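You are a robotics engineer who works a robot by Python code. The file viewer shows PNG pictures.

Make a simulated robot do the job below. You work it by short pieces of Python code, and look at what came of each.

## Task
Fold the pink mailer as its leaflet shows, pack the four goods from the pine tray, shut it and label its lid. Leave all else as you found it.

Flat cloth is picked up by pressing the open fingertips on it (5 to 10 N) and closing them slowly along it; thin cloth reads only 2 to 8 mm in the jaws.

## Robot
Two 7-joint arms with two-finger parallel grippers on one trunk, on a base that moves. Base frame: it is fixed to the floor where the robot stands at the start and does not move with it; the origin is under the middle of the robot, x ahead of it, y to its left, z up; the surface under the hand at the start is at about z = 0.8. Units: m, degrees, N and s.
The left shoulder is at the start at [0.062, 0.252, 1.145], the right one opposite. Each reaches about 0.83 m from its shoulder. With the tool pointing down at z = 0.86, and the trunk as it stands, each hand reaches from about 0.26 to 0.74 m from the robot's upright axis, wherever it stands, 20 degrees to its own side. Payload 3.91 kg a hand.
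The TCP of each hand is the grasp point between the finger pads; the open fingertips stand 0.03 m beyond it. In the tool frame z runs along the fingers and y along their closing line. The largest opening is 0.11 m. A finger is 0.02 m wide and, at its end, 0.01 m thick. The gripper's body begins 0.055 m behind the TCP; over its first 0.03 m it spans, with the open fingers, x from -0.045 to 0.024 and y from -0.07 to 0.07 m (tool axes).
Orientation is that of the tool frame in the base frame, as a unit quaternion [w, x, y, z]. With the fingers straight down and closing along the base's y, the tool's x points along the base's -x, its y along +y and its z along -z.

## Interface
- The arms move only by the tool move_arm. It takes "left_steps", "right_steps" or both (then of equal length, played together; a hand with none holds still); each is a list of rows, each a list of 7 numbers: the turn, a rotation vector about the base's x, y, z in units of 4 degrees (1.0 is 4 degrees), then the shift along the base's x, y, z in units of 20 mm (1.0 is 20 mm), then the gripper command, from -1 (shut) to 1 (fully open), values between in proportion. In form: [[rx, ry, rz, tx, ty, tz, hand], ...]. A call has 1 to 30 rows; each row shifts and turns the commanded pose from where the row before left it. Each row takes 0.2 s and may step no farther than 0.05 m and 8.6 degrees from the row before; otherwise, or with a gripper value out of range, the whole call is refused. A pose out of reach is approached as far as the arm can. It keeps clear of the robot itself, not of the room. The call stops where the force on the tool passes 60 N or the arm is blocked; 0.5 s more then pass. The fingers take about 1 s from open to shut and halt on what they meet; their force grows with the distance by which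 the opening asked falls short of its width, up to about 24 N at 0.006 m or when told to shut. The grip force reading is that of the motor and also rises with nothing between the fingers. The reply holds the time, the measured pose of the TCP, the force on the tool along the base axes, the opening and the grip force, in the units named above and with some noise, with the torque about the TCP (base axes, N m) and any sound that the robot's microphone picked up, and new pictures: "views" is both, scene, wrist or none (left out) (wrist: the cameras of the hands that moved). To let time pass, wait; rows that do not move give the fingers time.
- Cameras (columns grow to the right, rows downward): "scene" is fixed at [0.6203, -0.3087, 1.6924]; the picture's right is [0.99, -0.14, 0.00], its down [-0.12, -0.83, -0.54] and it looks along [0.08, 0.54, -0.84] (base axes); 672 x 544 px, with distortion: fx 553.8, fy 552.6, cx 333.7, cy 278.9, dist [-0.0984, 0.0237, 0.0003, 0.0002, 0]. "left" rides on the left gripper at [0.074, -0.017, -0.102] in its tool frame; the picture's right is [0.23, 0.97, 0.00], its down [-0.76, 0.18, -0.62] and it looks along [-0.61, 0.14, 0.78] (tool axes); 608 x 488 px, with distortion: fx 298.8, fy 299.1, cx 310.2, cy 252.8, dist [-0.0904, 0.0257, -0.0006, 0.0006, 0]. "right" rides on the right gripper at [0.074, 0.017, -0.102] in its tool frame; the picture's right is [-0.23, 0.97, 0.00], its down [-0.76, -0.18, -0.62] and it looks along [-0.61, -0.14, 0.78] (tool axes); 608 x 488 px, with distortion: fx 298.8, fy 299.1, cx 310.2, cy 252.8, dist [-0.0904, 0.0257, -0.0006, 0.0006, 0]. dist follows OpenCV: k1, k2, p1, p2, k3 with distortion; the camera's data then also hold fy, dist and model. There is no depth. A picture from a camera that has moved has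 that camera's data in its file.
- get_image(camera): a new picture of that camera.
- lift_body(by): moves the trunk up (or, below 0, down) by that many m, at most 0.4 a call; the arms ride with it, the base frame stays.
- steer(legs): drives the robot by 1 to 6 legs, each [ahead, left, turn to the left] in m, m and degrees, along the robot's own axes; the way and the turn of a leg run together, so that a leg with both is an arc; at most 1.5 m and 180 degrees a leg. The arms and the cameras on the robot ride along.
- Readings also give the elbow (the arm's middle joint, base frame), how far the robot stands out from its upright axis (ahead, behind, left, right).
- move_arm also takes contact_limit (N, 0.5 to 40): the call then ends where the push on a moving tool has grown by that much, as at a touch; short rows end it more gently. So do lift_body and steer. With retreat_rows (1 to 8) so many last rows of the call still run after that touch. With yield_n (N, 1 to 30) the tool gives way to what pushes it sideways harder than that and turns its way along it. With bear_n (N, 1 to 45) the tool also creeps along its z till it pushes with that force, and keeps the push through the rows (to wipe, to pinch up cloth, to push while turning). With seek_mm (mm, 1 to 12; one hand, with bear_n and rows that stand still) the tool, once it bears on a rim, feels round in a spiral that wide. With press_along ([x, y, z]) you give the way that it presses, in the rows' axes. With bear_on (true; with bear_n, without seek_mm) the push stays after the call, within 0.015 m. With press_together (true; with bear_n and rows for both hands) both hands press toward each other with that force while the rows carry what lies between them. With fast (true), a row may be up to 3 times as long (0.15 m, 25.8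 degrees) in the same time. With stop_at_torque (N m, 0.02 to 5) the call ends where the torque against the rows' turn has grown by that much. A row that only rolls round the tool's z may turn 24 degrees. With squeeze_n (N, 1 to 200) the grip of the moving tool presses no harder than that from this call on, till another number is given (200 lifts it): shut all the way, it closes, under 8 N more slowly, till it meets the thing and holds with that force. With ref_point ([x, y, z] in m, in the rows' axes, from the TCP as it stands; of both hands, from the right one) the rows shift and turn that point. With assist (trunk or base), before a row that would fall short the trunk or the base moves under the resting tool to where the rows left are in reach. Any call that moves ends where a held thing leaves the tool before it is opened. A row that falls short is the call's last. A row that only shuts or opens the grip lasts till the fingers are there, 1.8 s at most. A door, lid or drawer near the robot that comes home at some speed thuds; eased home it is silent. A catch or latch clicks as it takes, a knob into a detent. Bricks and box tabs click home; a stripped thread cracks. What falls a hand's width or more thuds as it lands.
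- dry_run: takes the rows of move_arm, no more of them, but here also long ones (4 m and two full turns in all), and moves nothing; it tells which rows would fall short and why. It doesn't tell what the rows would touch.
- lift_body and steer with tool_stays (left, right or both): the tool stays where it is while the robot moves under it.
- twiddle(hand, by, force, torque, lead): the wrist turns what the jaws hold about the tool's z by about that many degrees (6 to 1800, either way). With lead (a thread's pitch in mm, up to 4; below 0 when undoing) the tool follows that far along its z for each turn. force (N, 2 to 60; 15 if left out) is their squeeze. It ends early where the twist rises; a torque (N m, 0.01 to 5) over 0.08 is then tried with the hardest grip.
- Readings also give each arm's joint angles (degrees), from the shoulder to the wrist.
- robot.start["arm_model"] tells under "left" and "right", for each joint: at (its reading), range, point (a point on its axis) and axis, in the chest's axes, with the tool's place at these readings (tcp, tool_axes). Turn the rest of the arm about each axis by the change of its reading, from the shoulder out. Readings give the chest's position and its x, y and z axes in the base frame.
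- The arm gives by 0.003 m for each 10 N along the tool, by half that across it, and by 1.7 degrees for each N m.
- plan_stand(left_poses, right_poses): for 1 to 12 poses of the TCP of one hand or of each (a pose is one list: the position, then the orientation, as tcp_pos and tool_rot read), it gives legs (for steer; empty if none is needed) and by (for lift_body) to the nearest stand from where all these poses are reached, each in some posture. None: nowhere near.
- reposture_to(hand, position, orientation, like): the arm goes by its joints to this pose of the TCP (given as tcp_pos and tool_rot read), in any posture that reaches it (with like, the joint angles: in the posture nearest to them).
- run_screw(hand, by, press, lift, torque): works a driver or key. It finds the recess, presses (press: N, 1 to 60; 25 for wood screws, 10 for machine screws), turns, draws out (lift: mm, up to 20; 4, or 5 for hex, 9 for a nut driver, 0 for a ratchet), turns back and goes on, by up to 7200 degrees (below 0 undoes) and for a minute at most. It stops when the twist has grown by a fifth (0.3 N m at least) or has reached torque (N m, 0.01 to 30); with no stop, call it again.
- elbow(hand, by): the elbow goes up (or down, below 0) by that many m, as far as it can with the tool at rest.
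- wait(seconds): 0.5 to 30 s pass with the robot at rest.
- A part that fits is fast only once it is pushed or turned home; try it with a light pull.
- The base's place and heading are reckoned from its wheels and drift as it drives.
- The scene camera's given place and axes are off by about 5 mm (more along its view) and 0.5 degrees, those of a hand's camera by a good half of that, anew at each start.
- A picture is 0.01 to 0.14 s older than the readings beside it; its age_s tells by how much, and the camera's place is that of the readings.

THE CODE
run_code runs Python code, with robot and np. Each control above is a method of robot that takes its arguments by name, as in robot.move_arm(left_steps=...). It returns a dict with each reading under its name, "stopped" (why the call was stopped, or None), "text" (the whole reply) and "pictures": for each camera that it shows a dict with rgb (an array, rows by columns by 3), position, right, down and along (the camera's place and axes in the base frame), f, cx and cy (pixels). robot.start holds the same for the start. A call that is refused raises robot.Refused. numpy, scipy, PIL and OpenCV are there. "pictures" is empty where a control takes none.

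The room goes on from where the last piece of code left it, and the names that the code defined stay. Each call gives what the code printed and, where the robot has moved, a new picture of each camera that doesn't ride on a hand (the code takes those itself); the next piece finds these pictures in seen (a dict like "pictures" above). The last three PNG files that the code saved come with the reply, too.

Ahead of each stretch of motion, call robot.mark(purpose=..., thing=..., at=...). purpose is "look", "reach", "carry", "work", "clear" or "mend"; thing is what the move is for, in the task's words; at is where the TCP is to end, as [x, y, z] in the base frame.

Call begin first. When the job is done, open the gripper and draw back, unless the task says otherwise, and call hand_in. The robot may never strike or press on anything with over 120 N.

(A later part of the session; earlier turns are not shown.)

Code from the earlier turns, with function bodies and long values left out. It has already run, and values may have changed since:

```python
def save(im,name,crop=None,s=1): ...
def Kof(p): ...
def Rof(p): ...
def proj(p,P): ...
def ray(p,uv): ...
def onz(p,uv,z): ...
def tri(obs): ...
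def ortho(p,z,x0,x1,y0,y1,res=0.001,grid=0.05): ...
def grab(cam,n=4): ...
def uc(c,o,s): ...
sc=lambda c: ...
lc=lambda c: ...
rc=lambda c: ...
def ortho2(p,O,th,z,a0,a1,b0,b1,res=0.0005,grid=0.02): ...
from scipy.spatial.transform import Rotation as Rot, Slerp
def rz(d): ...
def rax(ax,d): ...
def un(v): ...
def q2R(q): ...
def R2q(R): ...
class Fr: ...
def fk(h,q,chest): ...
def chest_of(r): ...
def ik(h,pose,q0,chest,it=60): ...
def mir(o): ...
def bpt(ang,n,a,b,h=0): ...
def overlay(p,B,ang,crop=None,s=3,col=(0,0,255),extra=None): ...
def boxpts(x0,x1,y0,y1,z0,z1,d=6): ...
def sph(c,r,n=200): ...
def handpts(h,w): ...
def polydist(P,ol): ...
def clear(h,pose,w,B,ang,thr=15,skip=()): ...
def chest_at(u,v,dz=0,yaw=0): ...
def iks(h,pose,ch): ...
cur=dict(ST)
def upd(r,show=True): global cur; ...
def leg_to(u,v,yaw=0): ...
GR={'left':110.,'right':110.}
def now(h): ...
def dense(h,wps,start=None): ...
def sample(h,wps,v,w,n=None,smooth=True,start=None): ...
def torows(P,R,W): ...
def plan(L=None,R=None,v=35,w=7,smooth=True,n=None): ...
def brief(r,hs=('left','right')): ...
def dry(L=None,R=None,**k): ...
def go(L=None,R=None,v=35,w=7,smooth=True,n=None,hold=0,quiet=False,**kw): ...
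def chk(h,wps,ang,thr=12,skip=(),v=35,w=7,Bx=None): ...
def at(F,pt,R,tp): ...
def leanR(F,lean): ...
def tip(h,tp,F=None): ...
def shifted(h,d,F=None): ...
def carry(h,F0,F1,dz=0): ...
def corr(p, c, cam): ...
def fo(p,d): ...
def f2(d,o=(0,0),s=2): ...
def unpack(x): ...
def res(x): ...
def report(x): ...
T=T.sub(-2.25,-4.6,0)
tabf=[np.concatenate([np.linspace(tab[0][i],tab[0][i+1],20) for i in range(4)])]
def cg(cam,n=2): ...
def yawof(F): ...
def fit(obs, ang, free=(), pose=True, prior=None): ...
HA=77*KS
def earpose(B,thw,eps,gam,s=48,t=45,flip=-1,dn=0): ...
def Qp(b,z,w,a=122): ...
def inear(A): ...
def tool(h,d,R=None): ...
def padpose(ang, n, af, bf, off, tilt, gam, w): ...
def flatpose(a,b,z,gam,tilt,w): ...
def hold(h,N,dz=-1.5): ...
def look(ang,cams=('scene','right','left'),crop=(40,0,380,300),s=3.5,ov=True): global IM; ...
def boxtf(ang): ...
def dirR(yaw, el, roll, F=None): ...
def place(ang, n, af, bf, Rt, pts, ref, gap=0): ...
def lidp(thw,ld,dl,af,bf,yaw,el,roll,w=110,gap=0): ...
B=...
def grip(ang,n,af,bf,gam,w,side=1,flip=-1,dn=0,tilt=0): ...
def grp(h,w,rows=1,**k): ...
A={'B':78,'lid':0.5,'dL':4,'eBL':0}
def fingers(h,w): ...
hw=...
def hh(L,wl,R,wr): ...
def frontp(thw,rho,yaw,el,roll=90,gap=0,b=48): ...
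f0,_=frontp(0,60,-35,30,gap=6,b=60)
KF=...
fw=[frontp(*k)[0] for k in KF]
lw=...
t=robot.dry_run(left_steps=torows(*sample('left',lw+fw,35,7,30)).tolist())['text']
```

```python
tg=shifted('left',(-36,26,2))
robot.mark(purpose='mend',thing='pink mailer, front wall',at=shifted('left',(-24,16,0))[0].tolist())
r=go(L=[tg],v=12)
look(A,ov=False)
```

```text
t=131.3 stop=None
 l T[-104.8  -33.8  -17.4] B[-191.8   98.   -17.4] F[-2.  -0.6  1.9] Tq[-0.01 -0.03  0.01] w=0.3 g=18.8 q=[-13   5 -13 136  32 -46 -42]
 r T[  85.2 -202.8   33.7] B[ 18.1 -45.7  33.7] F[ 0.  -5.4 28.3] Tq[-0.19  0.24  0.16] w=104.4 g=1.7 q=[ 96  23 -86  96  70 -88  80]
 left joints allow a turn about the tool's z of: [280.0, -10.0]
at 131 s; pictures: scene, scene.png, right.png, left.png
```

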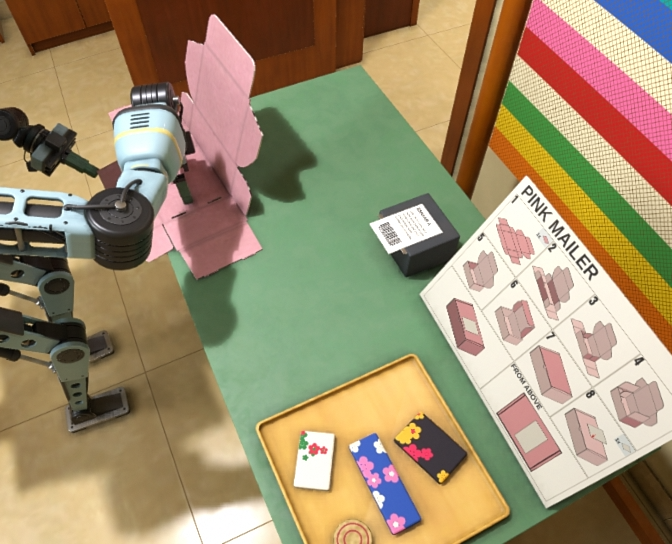

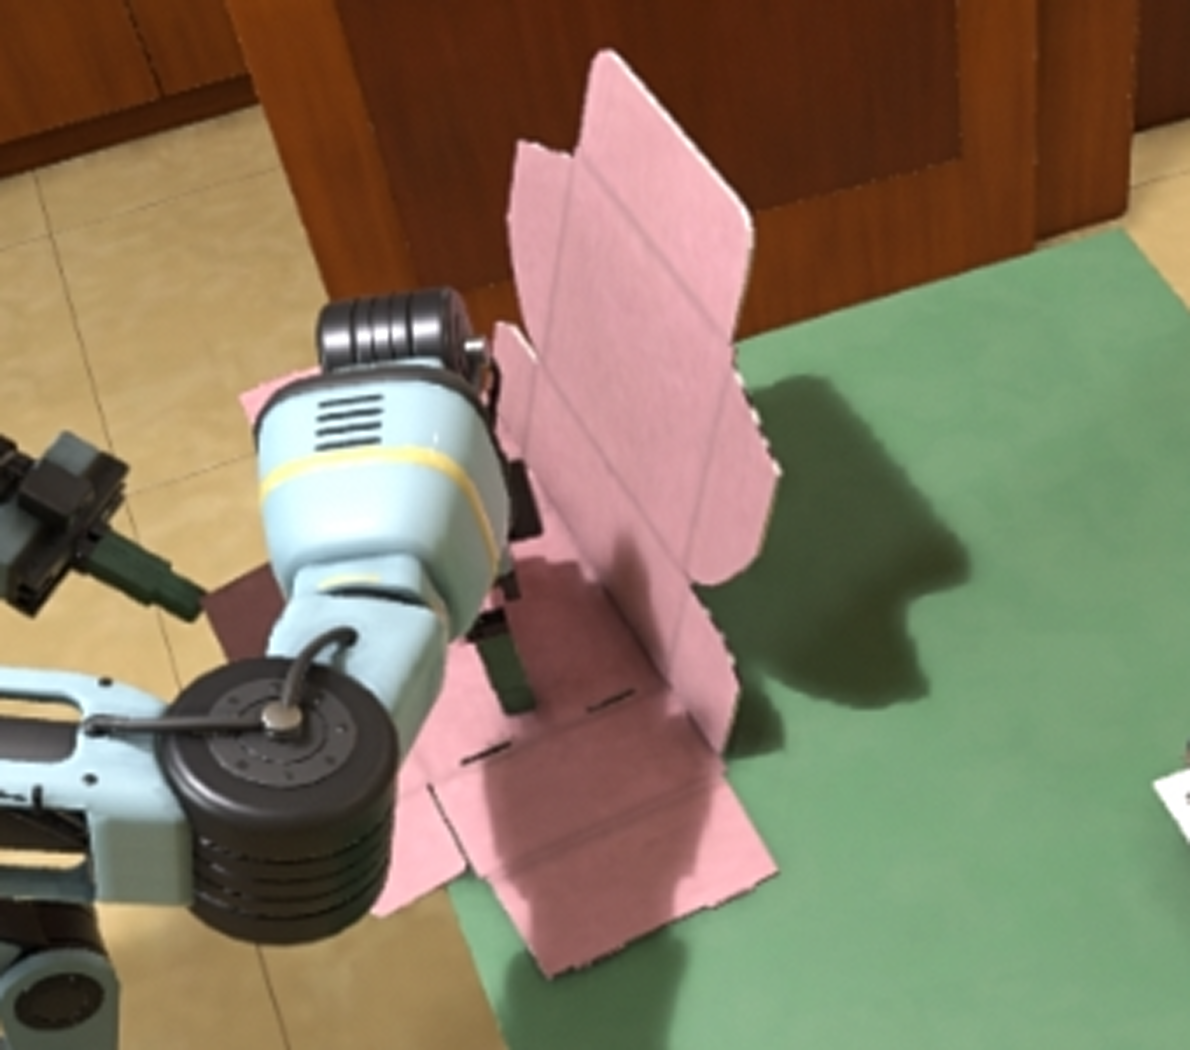

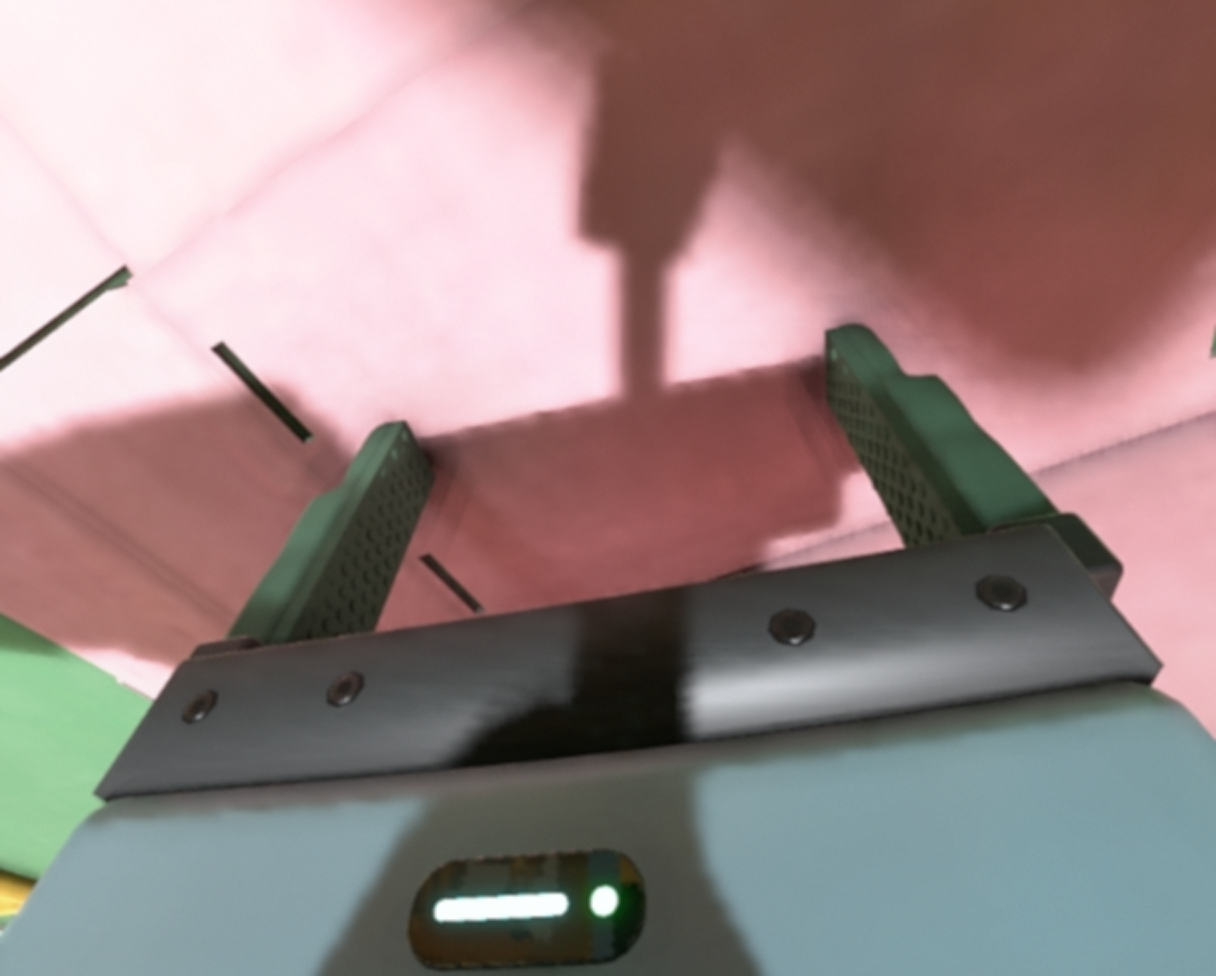

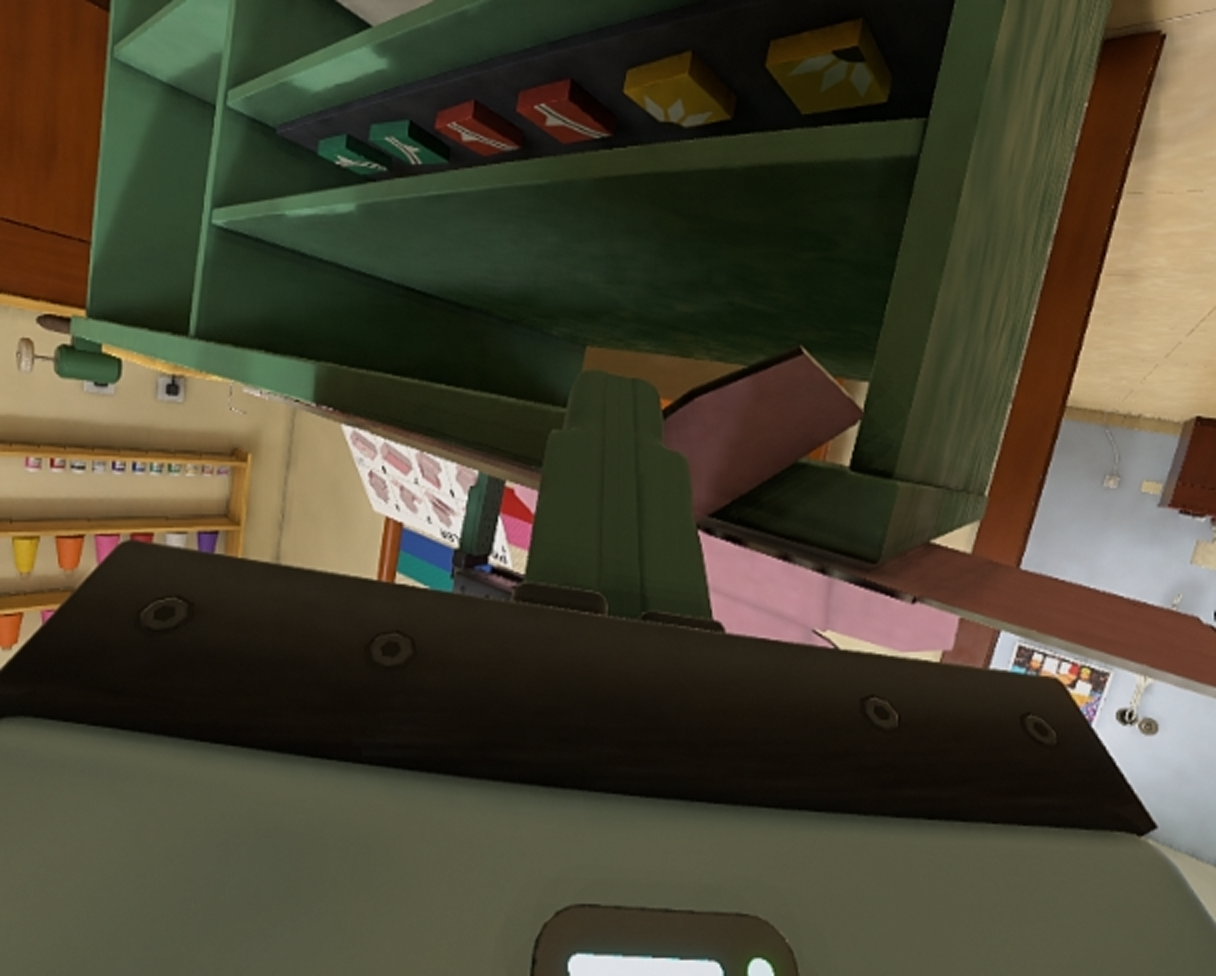

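```python
B=T.sub(90,-155,7)
B,A=fit([('right','base',(-55.3,-111.3),(219,346)),('right','base',(-25,-111.3),(307,439)),('right','base',(25,-111.3),(425,556)),('right','base',(55.5,-111.3),(479,609)),('right','base',(-78,-116),(126,274)),
('scene','base',(-55.3,-111.3),(463,762)),('scene','base',(-25,-111.3),(510,745)),('scene','base',(25,-111.3),(588,709)),('scene','base',(55.5,-111.3),(634,692)),('scene','iR',(70.7,-276.5),(778,872)),('scene','iR',(-70.7,-276.5),(551,977)),('scene','iL',(-70.7,276.5),(240,394)),('scene','F',(-153,113.8),(203,600)),('scene','eFR',(-135,-187),(380,915)),
('scene','dR',(270.6,-175),(776,470)),('scene','dL',(270.6,175),(519,141)),('scene','B',(152,-107),(692,583)),('scene','B',(152,107),(536,362)),('scene','lid',(299,107),(577,152)),
('left','eFL',(-135,187),(803,348)),('left','eFL',(-80,187),(862,418)),('left','eFL',(-147.5,162.5),(700,388)),('left','eFL',(-80,114),(700,520))],{**A,'eFL':-55,'F':-2},('B','lid','F','eFL'))
save(overlay(IM['left'],B,A,None,2,extra=tabf),'left.png');save(overlay(IM['scene'],B,A,(40,0,380,300),3.5),'scene.png')
print(tip('left',(0,0,30)),tip('right',(10,57,30)),tip('right',(10,-57,30)),clear('left',now('left'),0,B,A,20))
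print(T.inv(B.p([[-70,-276,0],[-75,0,0],[-153,-114,0],[-153,114,0],[-70,276,0],[70,276,0],[-75,118,0]])))
```

```text
pose [  79.8 -170.8    5.2] {'B': np.float64(71.6), 'lid': np.float64(-2.4), 'F': np.float64(-8.5), 'eFL': np.float64(-42.4)} res [ 0.7  0.6  0.7  0.1 -0.6  0.2 -0.   1.3  1.1  0.2 -0.9  1.1 -0.6 -0.4 -0.7  0.8 -0.5 -0.4 -0.3  0.4 -2.7  1.3  0.3  1.5 -1.5  0.5  1.   2.5  0.3  1.4  0.2
 -1.6 -5.3 -3.9  1.6  1.3 -0.3 -1.   0.8  0.1  2.7 -1.9 -1.   0.3 -7.1  0.5]
[-153.854  133.919  -32.235] [ 6.554 25.02   3.186] [-18.972 -86.085   3.535] {'f+:eFL': 3, 'f-:F': 18, 'f-:eFL': 5}
[[  35.043 -451.97     0.   ]
 [   5.089 -177.555    0.   ]
 [ -62.275 -298.145    0.   ]
 [ -82.907  -71.081    0.   ]
 [ -14.907   97.765    0.   ]
 [ 124.519  110.434    0.   ]
 [  -5.589  -60.039    0.   ]]
at 131 s; pictures: left.png, scene.png
```

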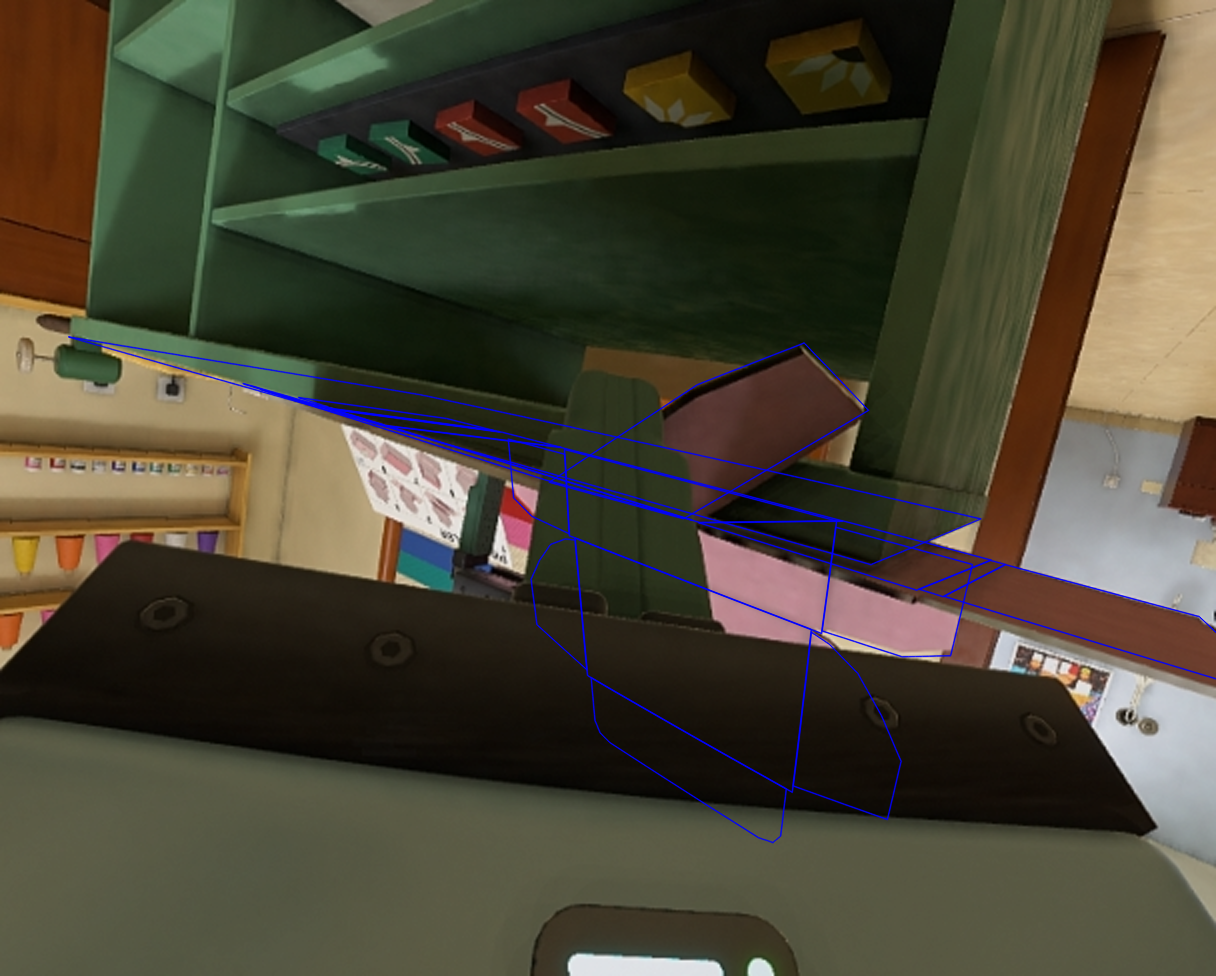

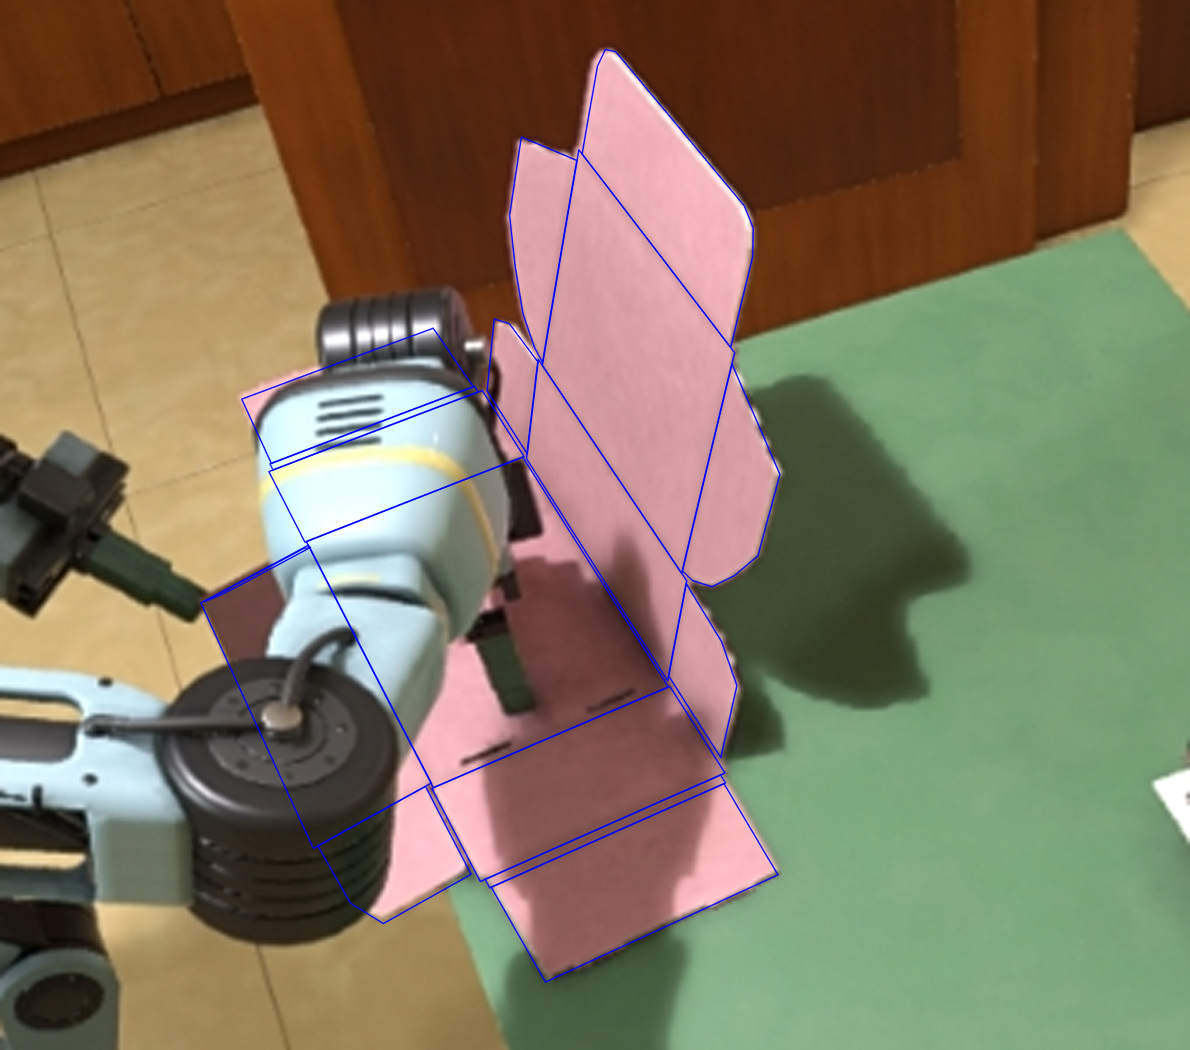

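```python
A.update(F=-3,eFL=-38,eBL=0)
def chk(h,wps,ang,thr=12,skip=(),v=15,w=5,Bx=None,i0=0):
    P,R,W=sample(h,wps,v,w);out={}
    for i in range(i0,len(W)):
        for k,d in clear(h,(P[i+1],R[i+1].as_matrix()),W[i],Bx or B,ang,thr,skip).items():
            if k not in out or d<out[k][0]: out[k]=(d,i)
    print(h,len(W),out);return out
def reach(L=None,R=None):
    n=min(30,max(len(sample(h,x,35,7)[2]) for h,x in (('left',L),('right',R)) if x))
    t=robot.dry_run(**{h+'_steps':torows(*sample(h,x,35,7,n)).tolist() for h,x in (('left',L),('right',R)) if x})['text'];print(t);return 'every row' in t
RV=leanR(B,3)
hp=(*at(B,(10,-42,6),RV,(10,0,30)),104)
hw=[(*shifted('right',(0,0,12)),104),(*at(B,(9,-42,13),RV,(10,0,30)),104),hp]
f0,_=frontp(-3,60,-42,30,gap=7,b=50)
lw=[(*shifted('left',(-20,4,0)),1),(f0[0]+B.R@[-0.042,0.034,0.002],f0[1],1),(f0[0],f0[1],1)]
chk('left',lw,A,thr=15);chk('right',hw,A,thr=15)
KF=[(8,61,-42,30,90,0,50),(25,62,-42,32,90,0,48),(45,62,-44,35,90,0,46),(70,62,-46,40,90,0,45),(95,62,-48,46,90,0,45),(118,62,-48,52,90,0,45),(134,62,-46,56,90,0,45)]
fw=[(*frontp(*k)[0][:2],1) for k in KF]
for w_,k_ in zip(fw,KF): print(k_[0],clear('left',w_,0,B,{**A,'F':k_[0]},18,skip=('F',)),clear('right',hp,104,B,{**A,'F':k_[0]},20,skip=('base','oR')),hh(w_,0,hp,104))
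reach(lw+fw)
```

```text
left 11 {'f+:eFL': (3, 0), 'f-:eFL': (11, 0), 'f+:F': (6, 10), 'f-:F': (12, 10), 'body:F': (15, 10), 'body:eFL': (13, 10)}
right 4 {'f+:base': (5, 3), 'f-:base': (5, 3), 'f+:table': (6, 3), 'f-:table': (6, 3), 'f-:oR': (14, 3)}
8 {} {'f+:table': 6, 'f-:table': 6} 147
25 {} {'f+:table': 6, 'f-:table': 6} 139
45 {} {'f+:table': 6, 'f-:table': 6} 114
70 {} {'f+:table': 6, 'f-:table': 6} 90
95 {} {'f+:table': 6, 'f-:table': 6} 71
118 {} {'f+:table': 6, 'f-:table': 6} 53
134 {} {'f+:table': 6, 'f-:table': 6} 40
every row is in reach
at 131 s; pictures: scene
```

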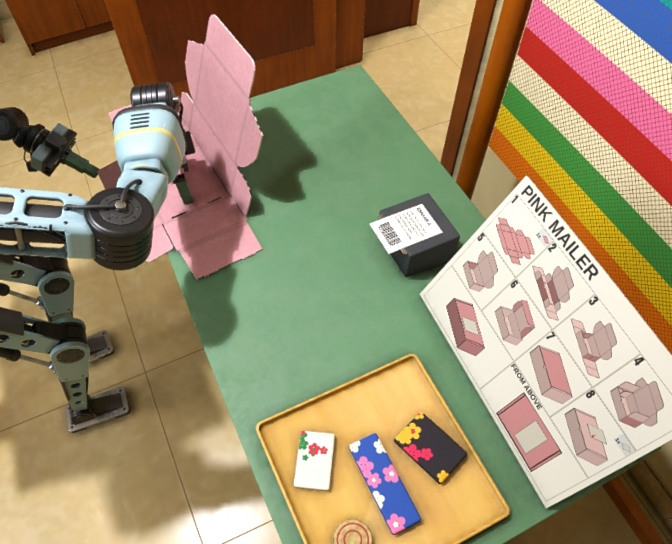

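```python
def cmd(h):
    P,R=now(h);F=np.array(cur[h+'_force'])
    if np.linalg.norm(F)<4: return P,R
    Ft=R.T@F;d=R@(Ft*[0.00015,0.00015,0.0003])
    return P-d,Rot.from_rotvec(-np.radians(1.7)*np.array(cur[h+'_torque'])).as_matrix()@R
COMP=True
def dense(h,wps,start=None):
    P0,R0_=start or (cmd(h) if COMP else now(h))
    Ps=[P0];Rs=[R0_];Ws=[GR[h]]
    for w in wps:
        Ps.append(np.array(w[0]));Rs.append(w[1]);Ws.append(w[2] if len(w)>2 else Ws[-1])
    return np.array(Ps),Rot.from_matrix(np.array(Rs)),np.array(Ws,float)
def rel(h,wps,**k):
    # rows measured from the present pose, keeping any push that the hand has
    global COMP
    COMP=False
    try: return go(**{h[0].upper():wps},**k)
    finally: COMP=True
def hold(h,N,dz=-1.5): return rel(h,[shifted(h,(0,0,dz))],n=1,hold=2,bear_n=N,press_along=[0,0,-1],bear_on=True,quiet=True)
robot.mark(purpose='mend',thing='pink mailer, front wall',at=f0[0].tolist())
r=go(L=lw[:2],v=22)
r=go(R=hw,v=18)
r=hold('right',32,-5);brief(r)
look(A)
```

```text
t=134.6 stop=None
 l T[-122.   -86.6  -27.8] B[-193.4  102.   -27.8] F[ 0.5 -1.2  0.4] Tq[-0.01  0.01 -0.02] w=0.3 g=19.2 q=[ -5  19 -38 132 -11 -38   6]
 r T[  86.4 -202.4   33.5] B[  3.7 -32.1  33.5] F[-0.5 -7.6 32.3] Tq[-0.12  0.27  0.21] w=104.3 g=1.3 q=[ 96  23 -86  96  70 -88  79]
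 left joints allow a turn about the tool's z of: [290.0, 0.0]
t=135.8 stop=None
 l T[-121.4  -86.3  -27.8] B[-192.7  102.3  -27.8] F[ 0.9 -0.2  0.4] Tq[-0.02 -0.02  0.  ] w=0.3 g=18.6 q=[ -5  19 -38 132 -11 -38   6]
 r T[  99.2 -211.1   33.8] B[ 15.7 -41.9  33.8] F[-2.9 -0.8  7.7] Tq[ 0.02  0.13 -0.07] w=103.8 g=0.1 q=[ 97  24 -86  94  70 -86  64]
 right joints allow a turn about the tool's z of: [130.0, -240.0]
t=136.6 stop=None
 l T[-122.5  -86.4  -28.2] B[-193.8  102.3  -28.2] F[-0.  -0.1 -0.3] Tq[-0.01  0.01 -0.01] w=0.3 g=18.6 q=[ -5  19 -38 132 -11 -38   6]
 r T[  99.6 -211.1   33.4] B[ 16.1 -41.9  33.4] F[-2.5 -3.3 33.6] Tq[ 0.    0.39 -0.02] w=103.8 g=0.1 q=[ 97  24 -86  94  70 -86  64]
 right joints allow a turn about the tool's z of: [130.0, -240.0]
at 137 s; pictures: scene, scene.png, right.png, left.png
```

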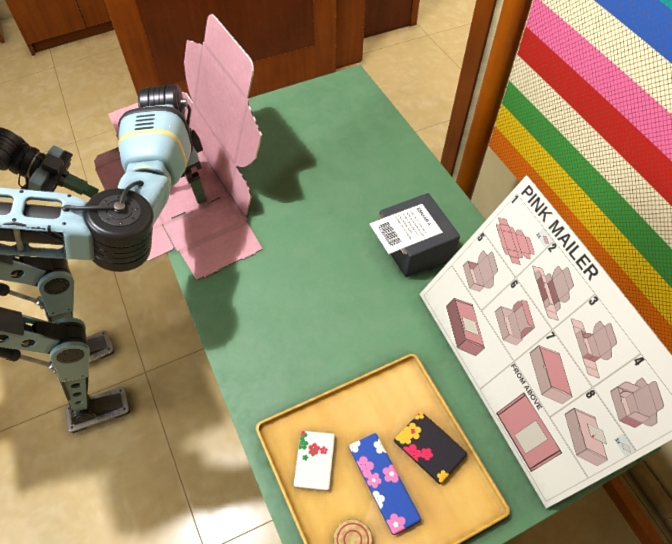

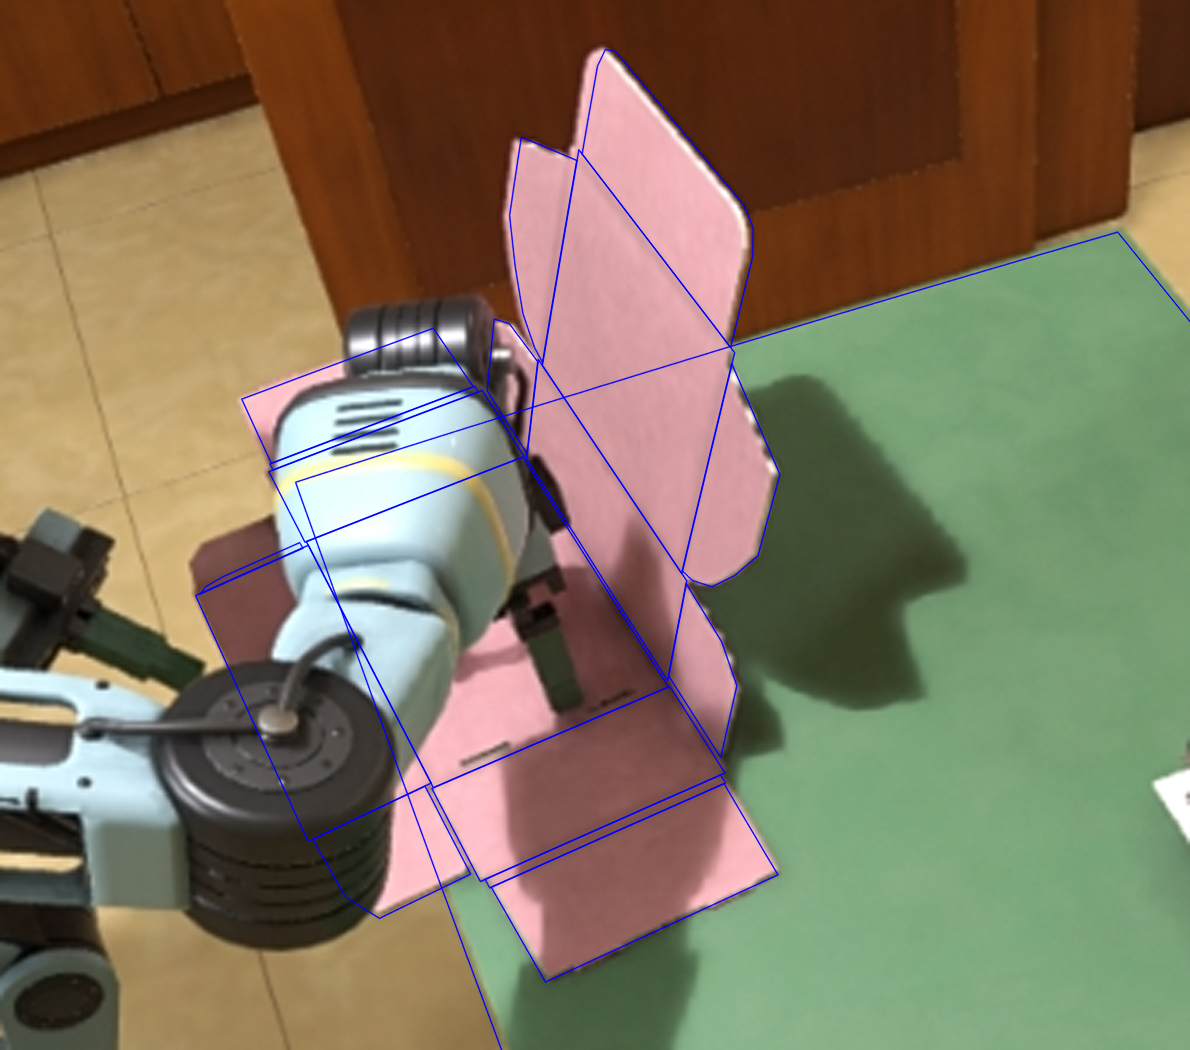

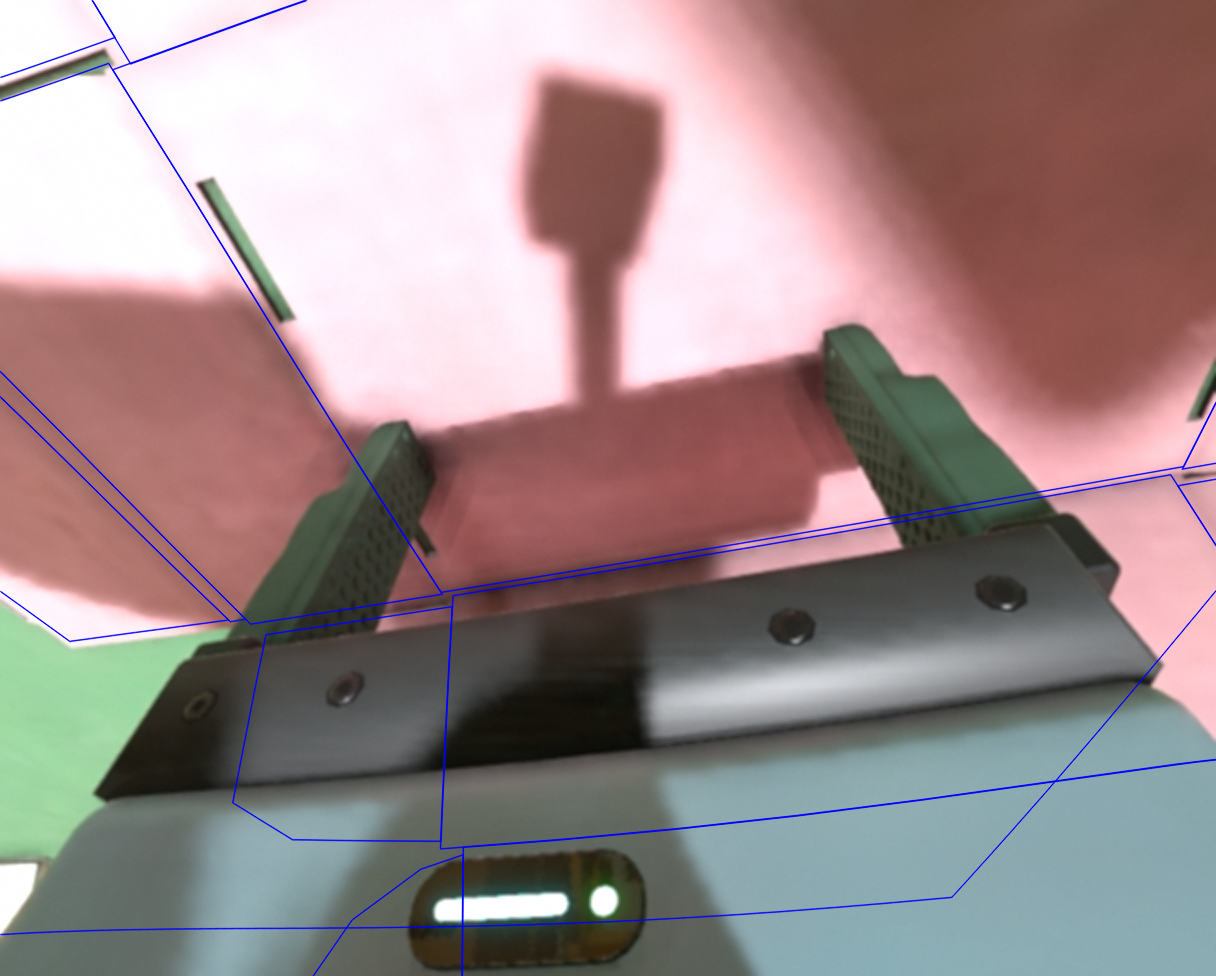

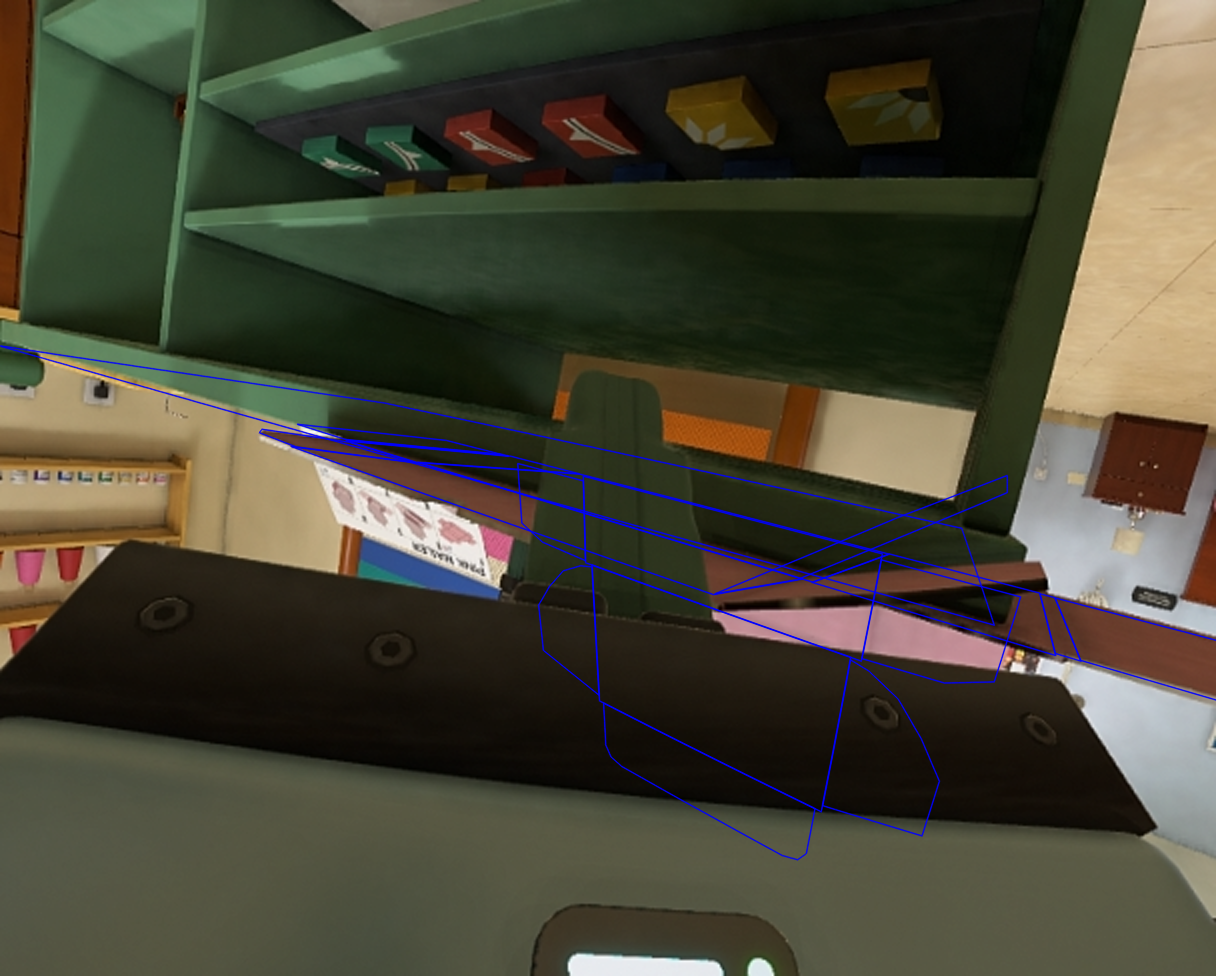

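```python
def cmd(h):
    P,R=now(h);F=np.array(cur[h+'_force'])
    if np.linalg.norm(F)<4: return P,R
    Ft=R.T@F;d=R@(Ft*[0.00022,0.00022,0.0004])
    return P-d,Rot.from_rotvec(-np.radians(1.7)*np.array(cur[h+'_torque'])).as_matrix()@R
A.update(F=-1,eFL=-20)
f0,_=frontp(-1,60,-41,30,gap=5,b=44);f0=(*f0[:2],1)
o=chk('left',[f0],A,thr=20)
KF=[(10,61,-41,30,90,0,44),(25,62,-41,32,90,0,44),(45,62,-43,35,90,0,44),(70,62,-46,40,90,0,44),(95,62,-48,46,90,0,44),(118,62,-48,52,90,0,44),(134,62,-46,56,90,0,44)]
fw=[(*frontp(*k)[0][:2],1) for k in KF]
cs=[clear('left',w_,0,B,{**A,'F':k_[0]},18,skip=('F',)) for w_,k_ in zip(fw,KF)];print(cs)
if min([v[0] for k,v in o.items() if k[0]!='f']+[99])>=8 and not any(cs) and reach([f0]+fw):
    robot.mark(purpose='work',thing='pink mailer, front wall',at=fw[-1][0].tolist())
    r=go(L=[f0]+fw,v=18)
    look({**A,'F':134})
```

```text
left 4 {'f+:F': (4, 3), 'f-:F': (10, 3), 'body:eFL': (9, 3), 'body:F': (15, 3)}
[{'body:eFL': 17}, {}, {}, {}, {}, {}, {}]
at 137 s; pictures: none, as the robot has not moved
```

```python
if reach([f0]+fw):
    robot.mark(purpose='work',thing='pink mailer, front wall',at=fw[-1][0].tolist())
    r=go(L=[f0]+fw,v=18)
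    look({**A,'F':134})
```

```text
every row is in reach
t=140.5 stop=None
 l T[  22.8 -117.8   81.3] B[-52.   57.9  81.3] F[-1.9  1.4  0.7] Tq[ 0.02  0.05 -0.01] w=0.3 g=19.2 q=[  39   -5  -32  124    7 -104   -4]
 r T[  99.7 -211.    33.4] B[ 16.2 -41.9  33.4] F[-3.2 -3.1 31.8] Tq[-0.03  0.34 -0.05] w=103.8 g=0.0 q=[ 97  24 -86  94  70 -86  64]
 left joints allow a turn about the tool's z of: [300.0, -10.0]
at 140 s; pictures: scene, scene.png, right.png, left.png
```

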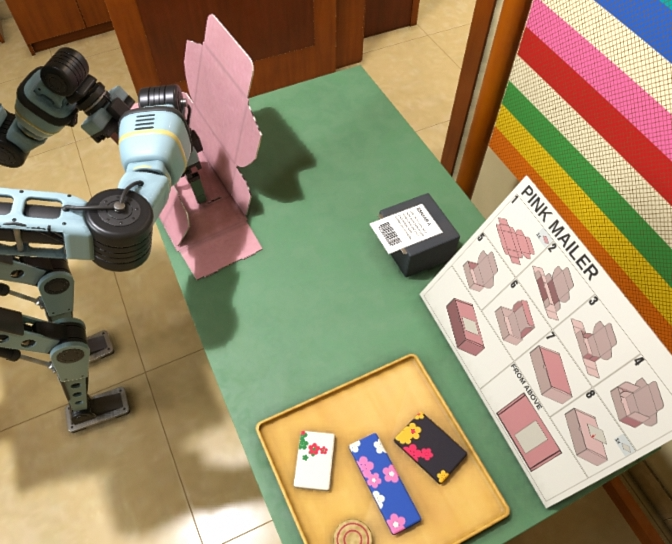

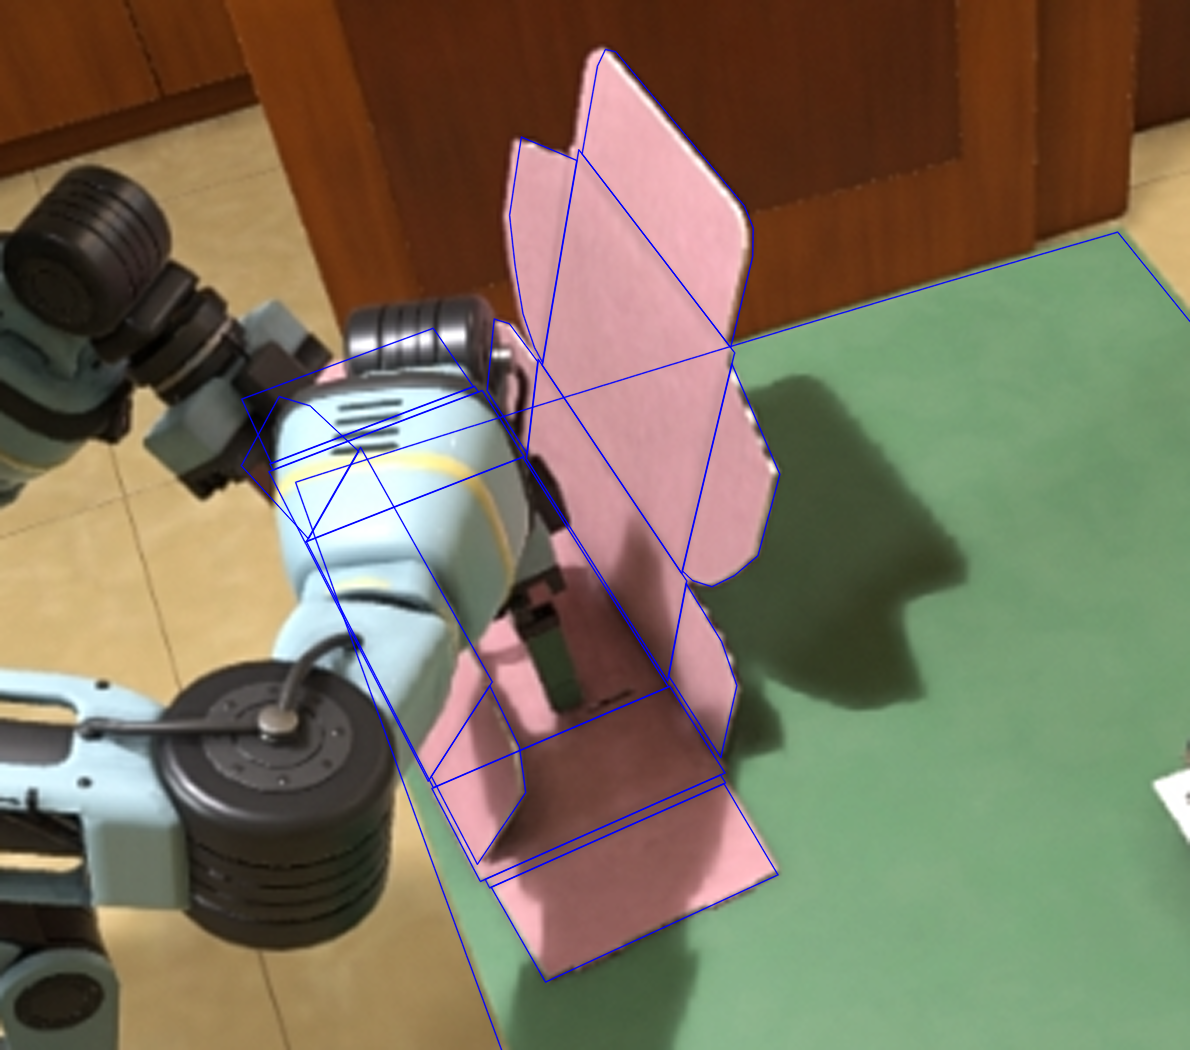

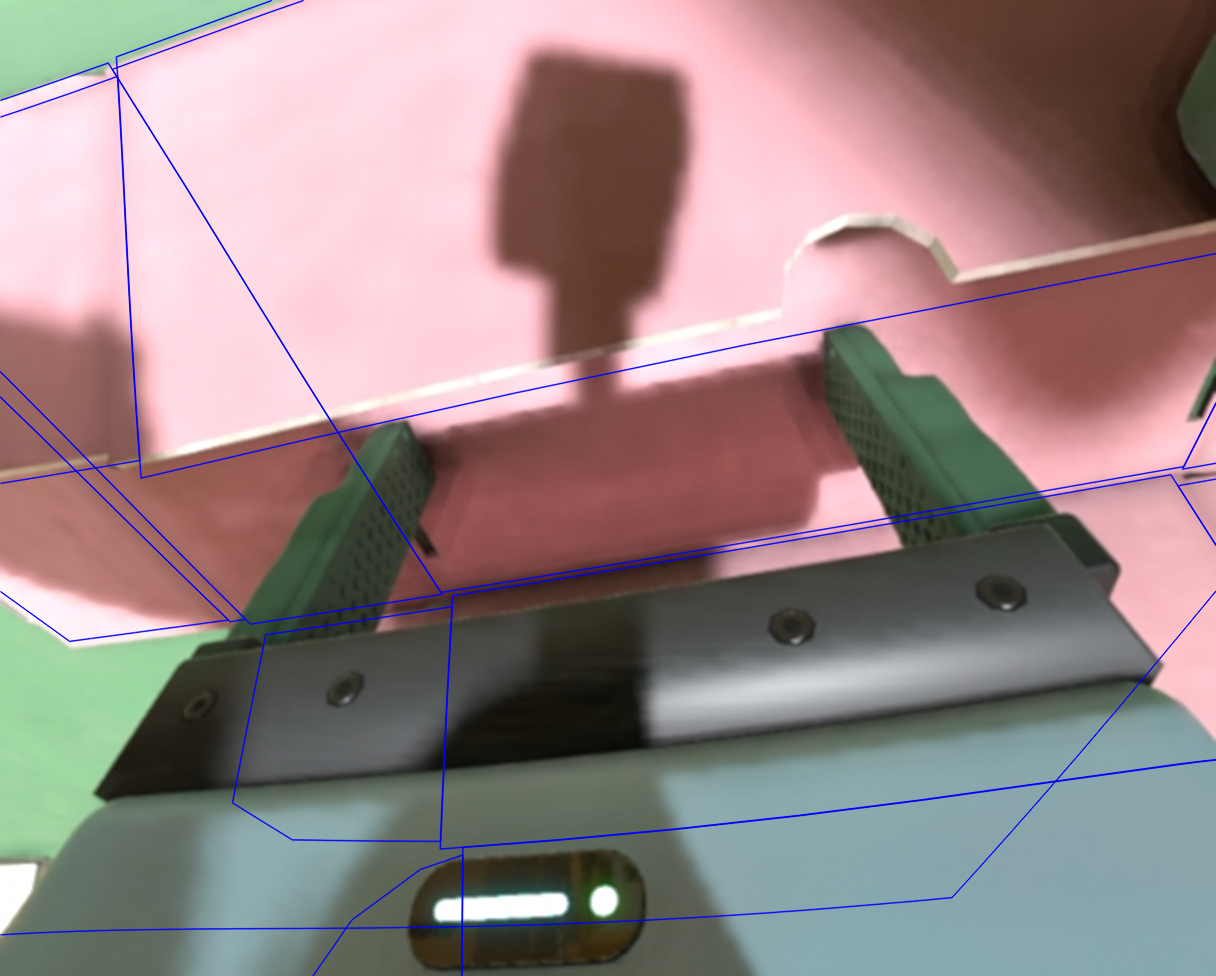

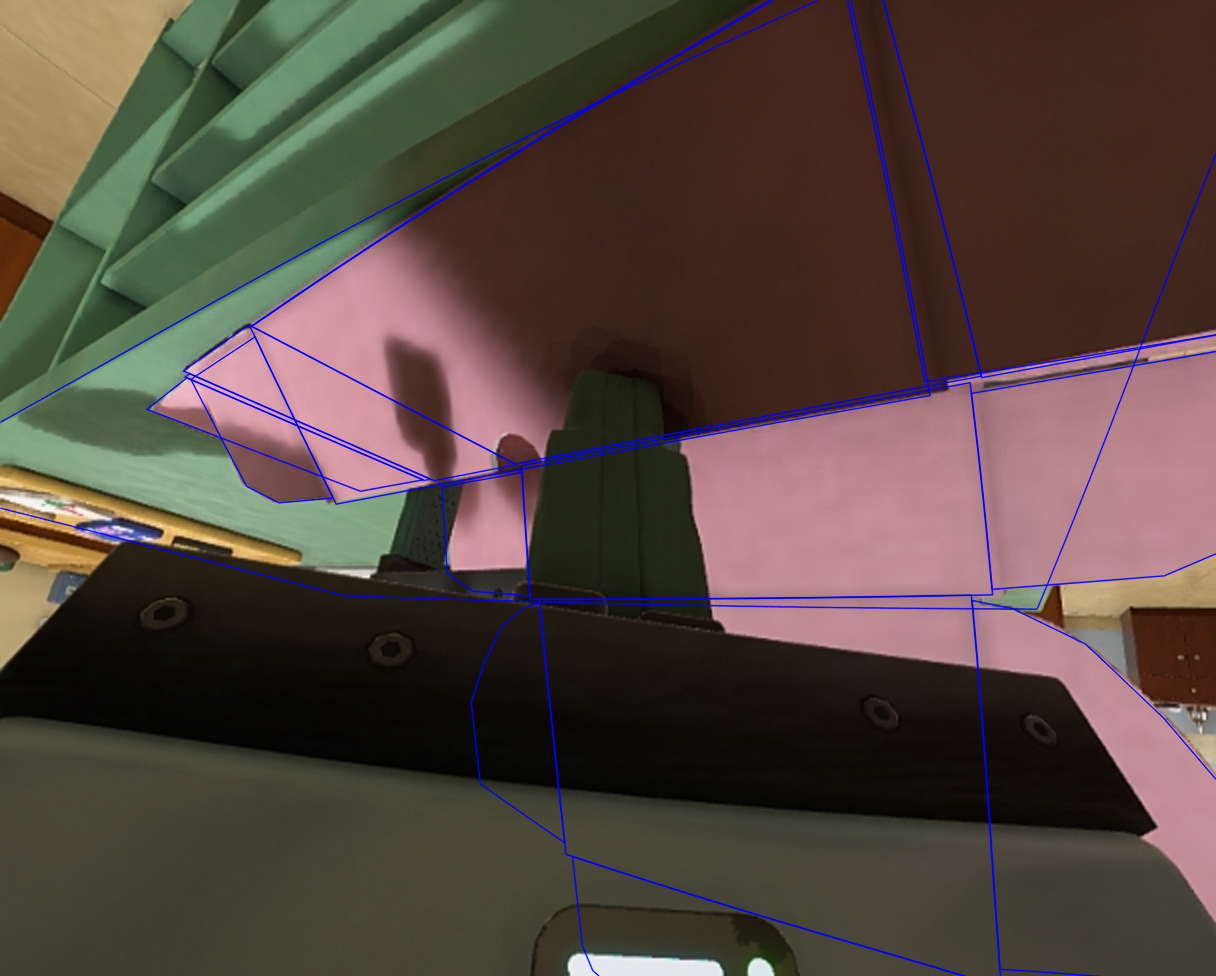

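```python
K2=[(145,62,-46,58,90,0,44),(158,62,-46,60,90,0,44),(172,62,-46,60,90,0,44)]
f2=[(*frontp(*k)[0][:2],1) for k in K2]
for w_,k_ in zip(f2,K2): print(k_[0],B.inv(w_[0]).round(),clear('left',w_,0,B,{**A,'F':k_[0]},18,skip=('F',)),hh(w_,0,now('right'),104))
if reach(f2):
    robot.mark(purpose='work',thing='pink mailer, front wall',at=f2[-1][0].tolist())
    r=go(L=f2,v=5,contact_limit=10)
    look({**A,'F':145},('right','left'))
```

```text
145 [-40.  55.  71.] {} 31
158 [-31.  55.  60.] {} 24
172 [-26.  55.  46.] {'f+:table': 15, 'f+:base': 13, 'f-:table': 15, 'f-:base': 13} 20
every row is in reach
t=142.3 stop=stopped in row 7 (left hand): the force on the tool changed by as much as was asked; the commanded pose now lies on the row's line, as far along as the tool got
 l T[  36.5 -119.6   72.6] B[-38.5  54.8  72.6] F[-3.9  1.9  2.9] Tq[0.04 0.07 0.03] w=0.3 g=18.6 q=[  41   -6  -31  120    7 -105   -4]
 r T[  99.7 -211.    33.4] B[ 16.2 -41.9  33.4] F[-3.2 -3.  31.1] Tq[0.01 0.41 0.02] w=103.8 g=0.0 q=[ 97  24 -86  94  70 -86  64]
 left joints allow a turn about the tool's z of: [290.0, -10.0]
 stopped in row 7 (left hand): the force on the tool changed by as much as was asked; the commanded pose now lies on the row's line, as far along as the tool got
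at 142 s; pictures: scene, right.png, left.png
```

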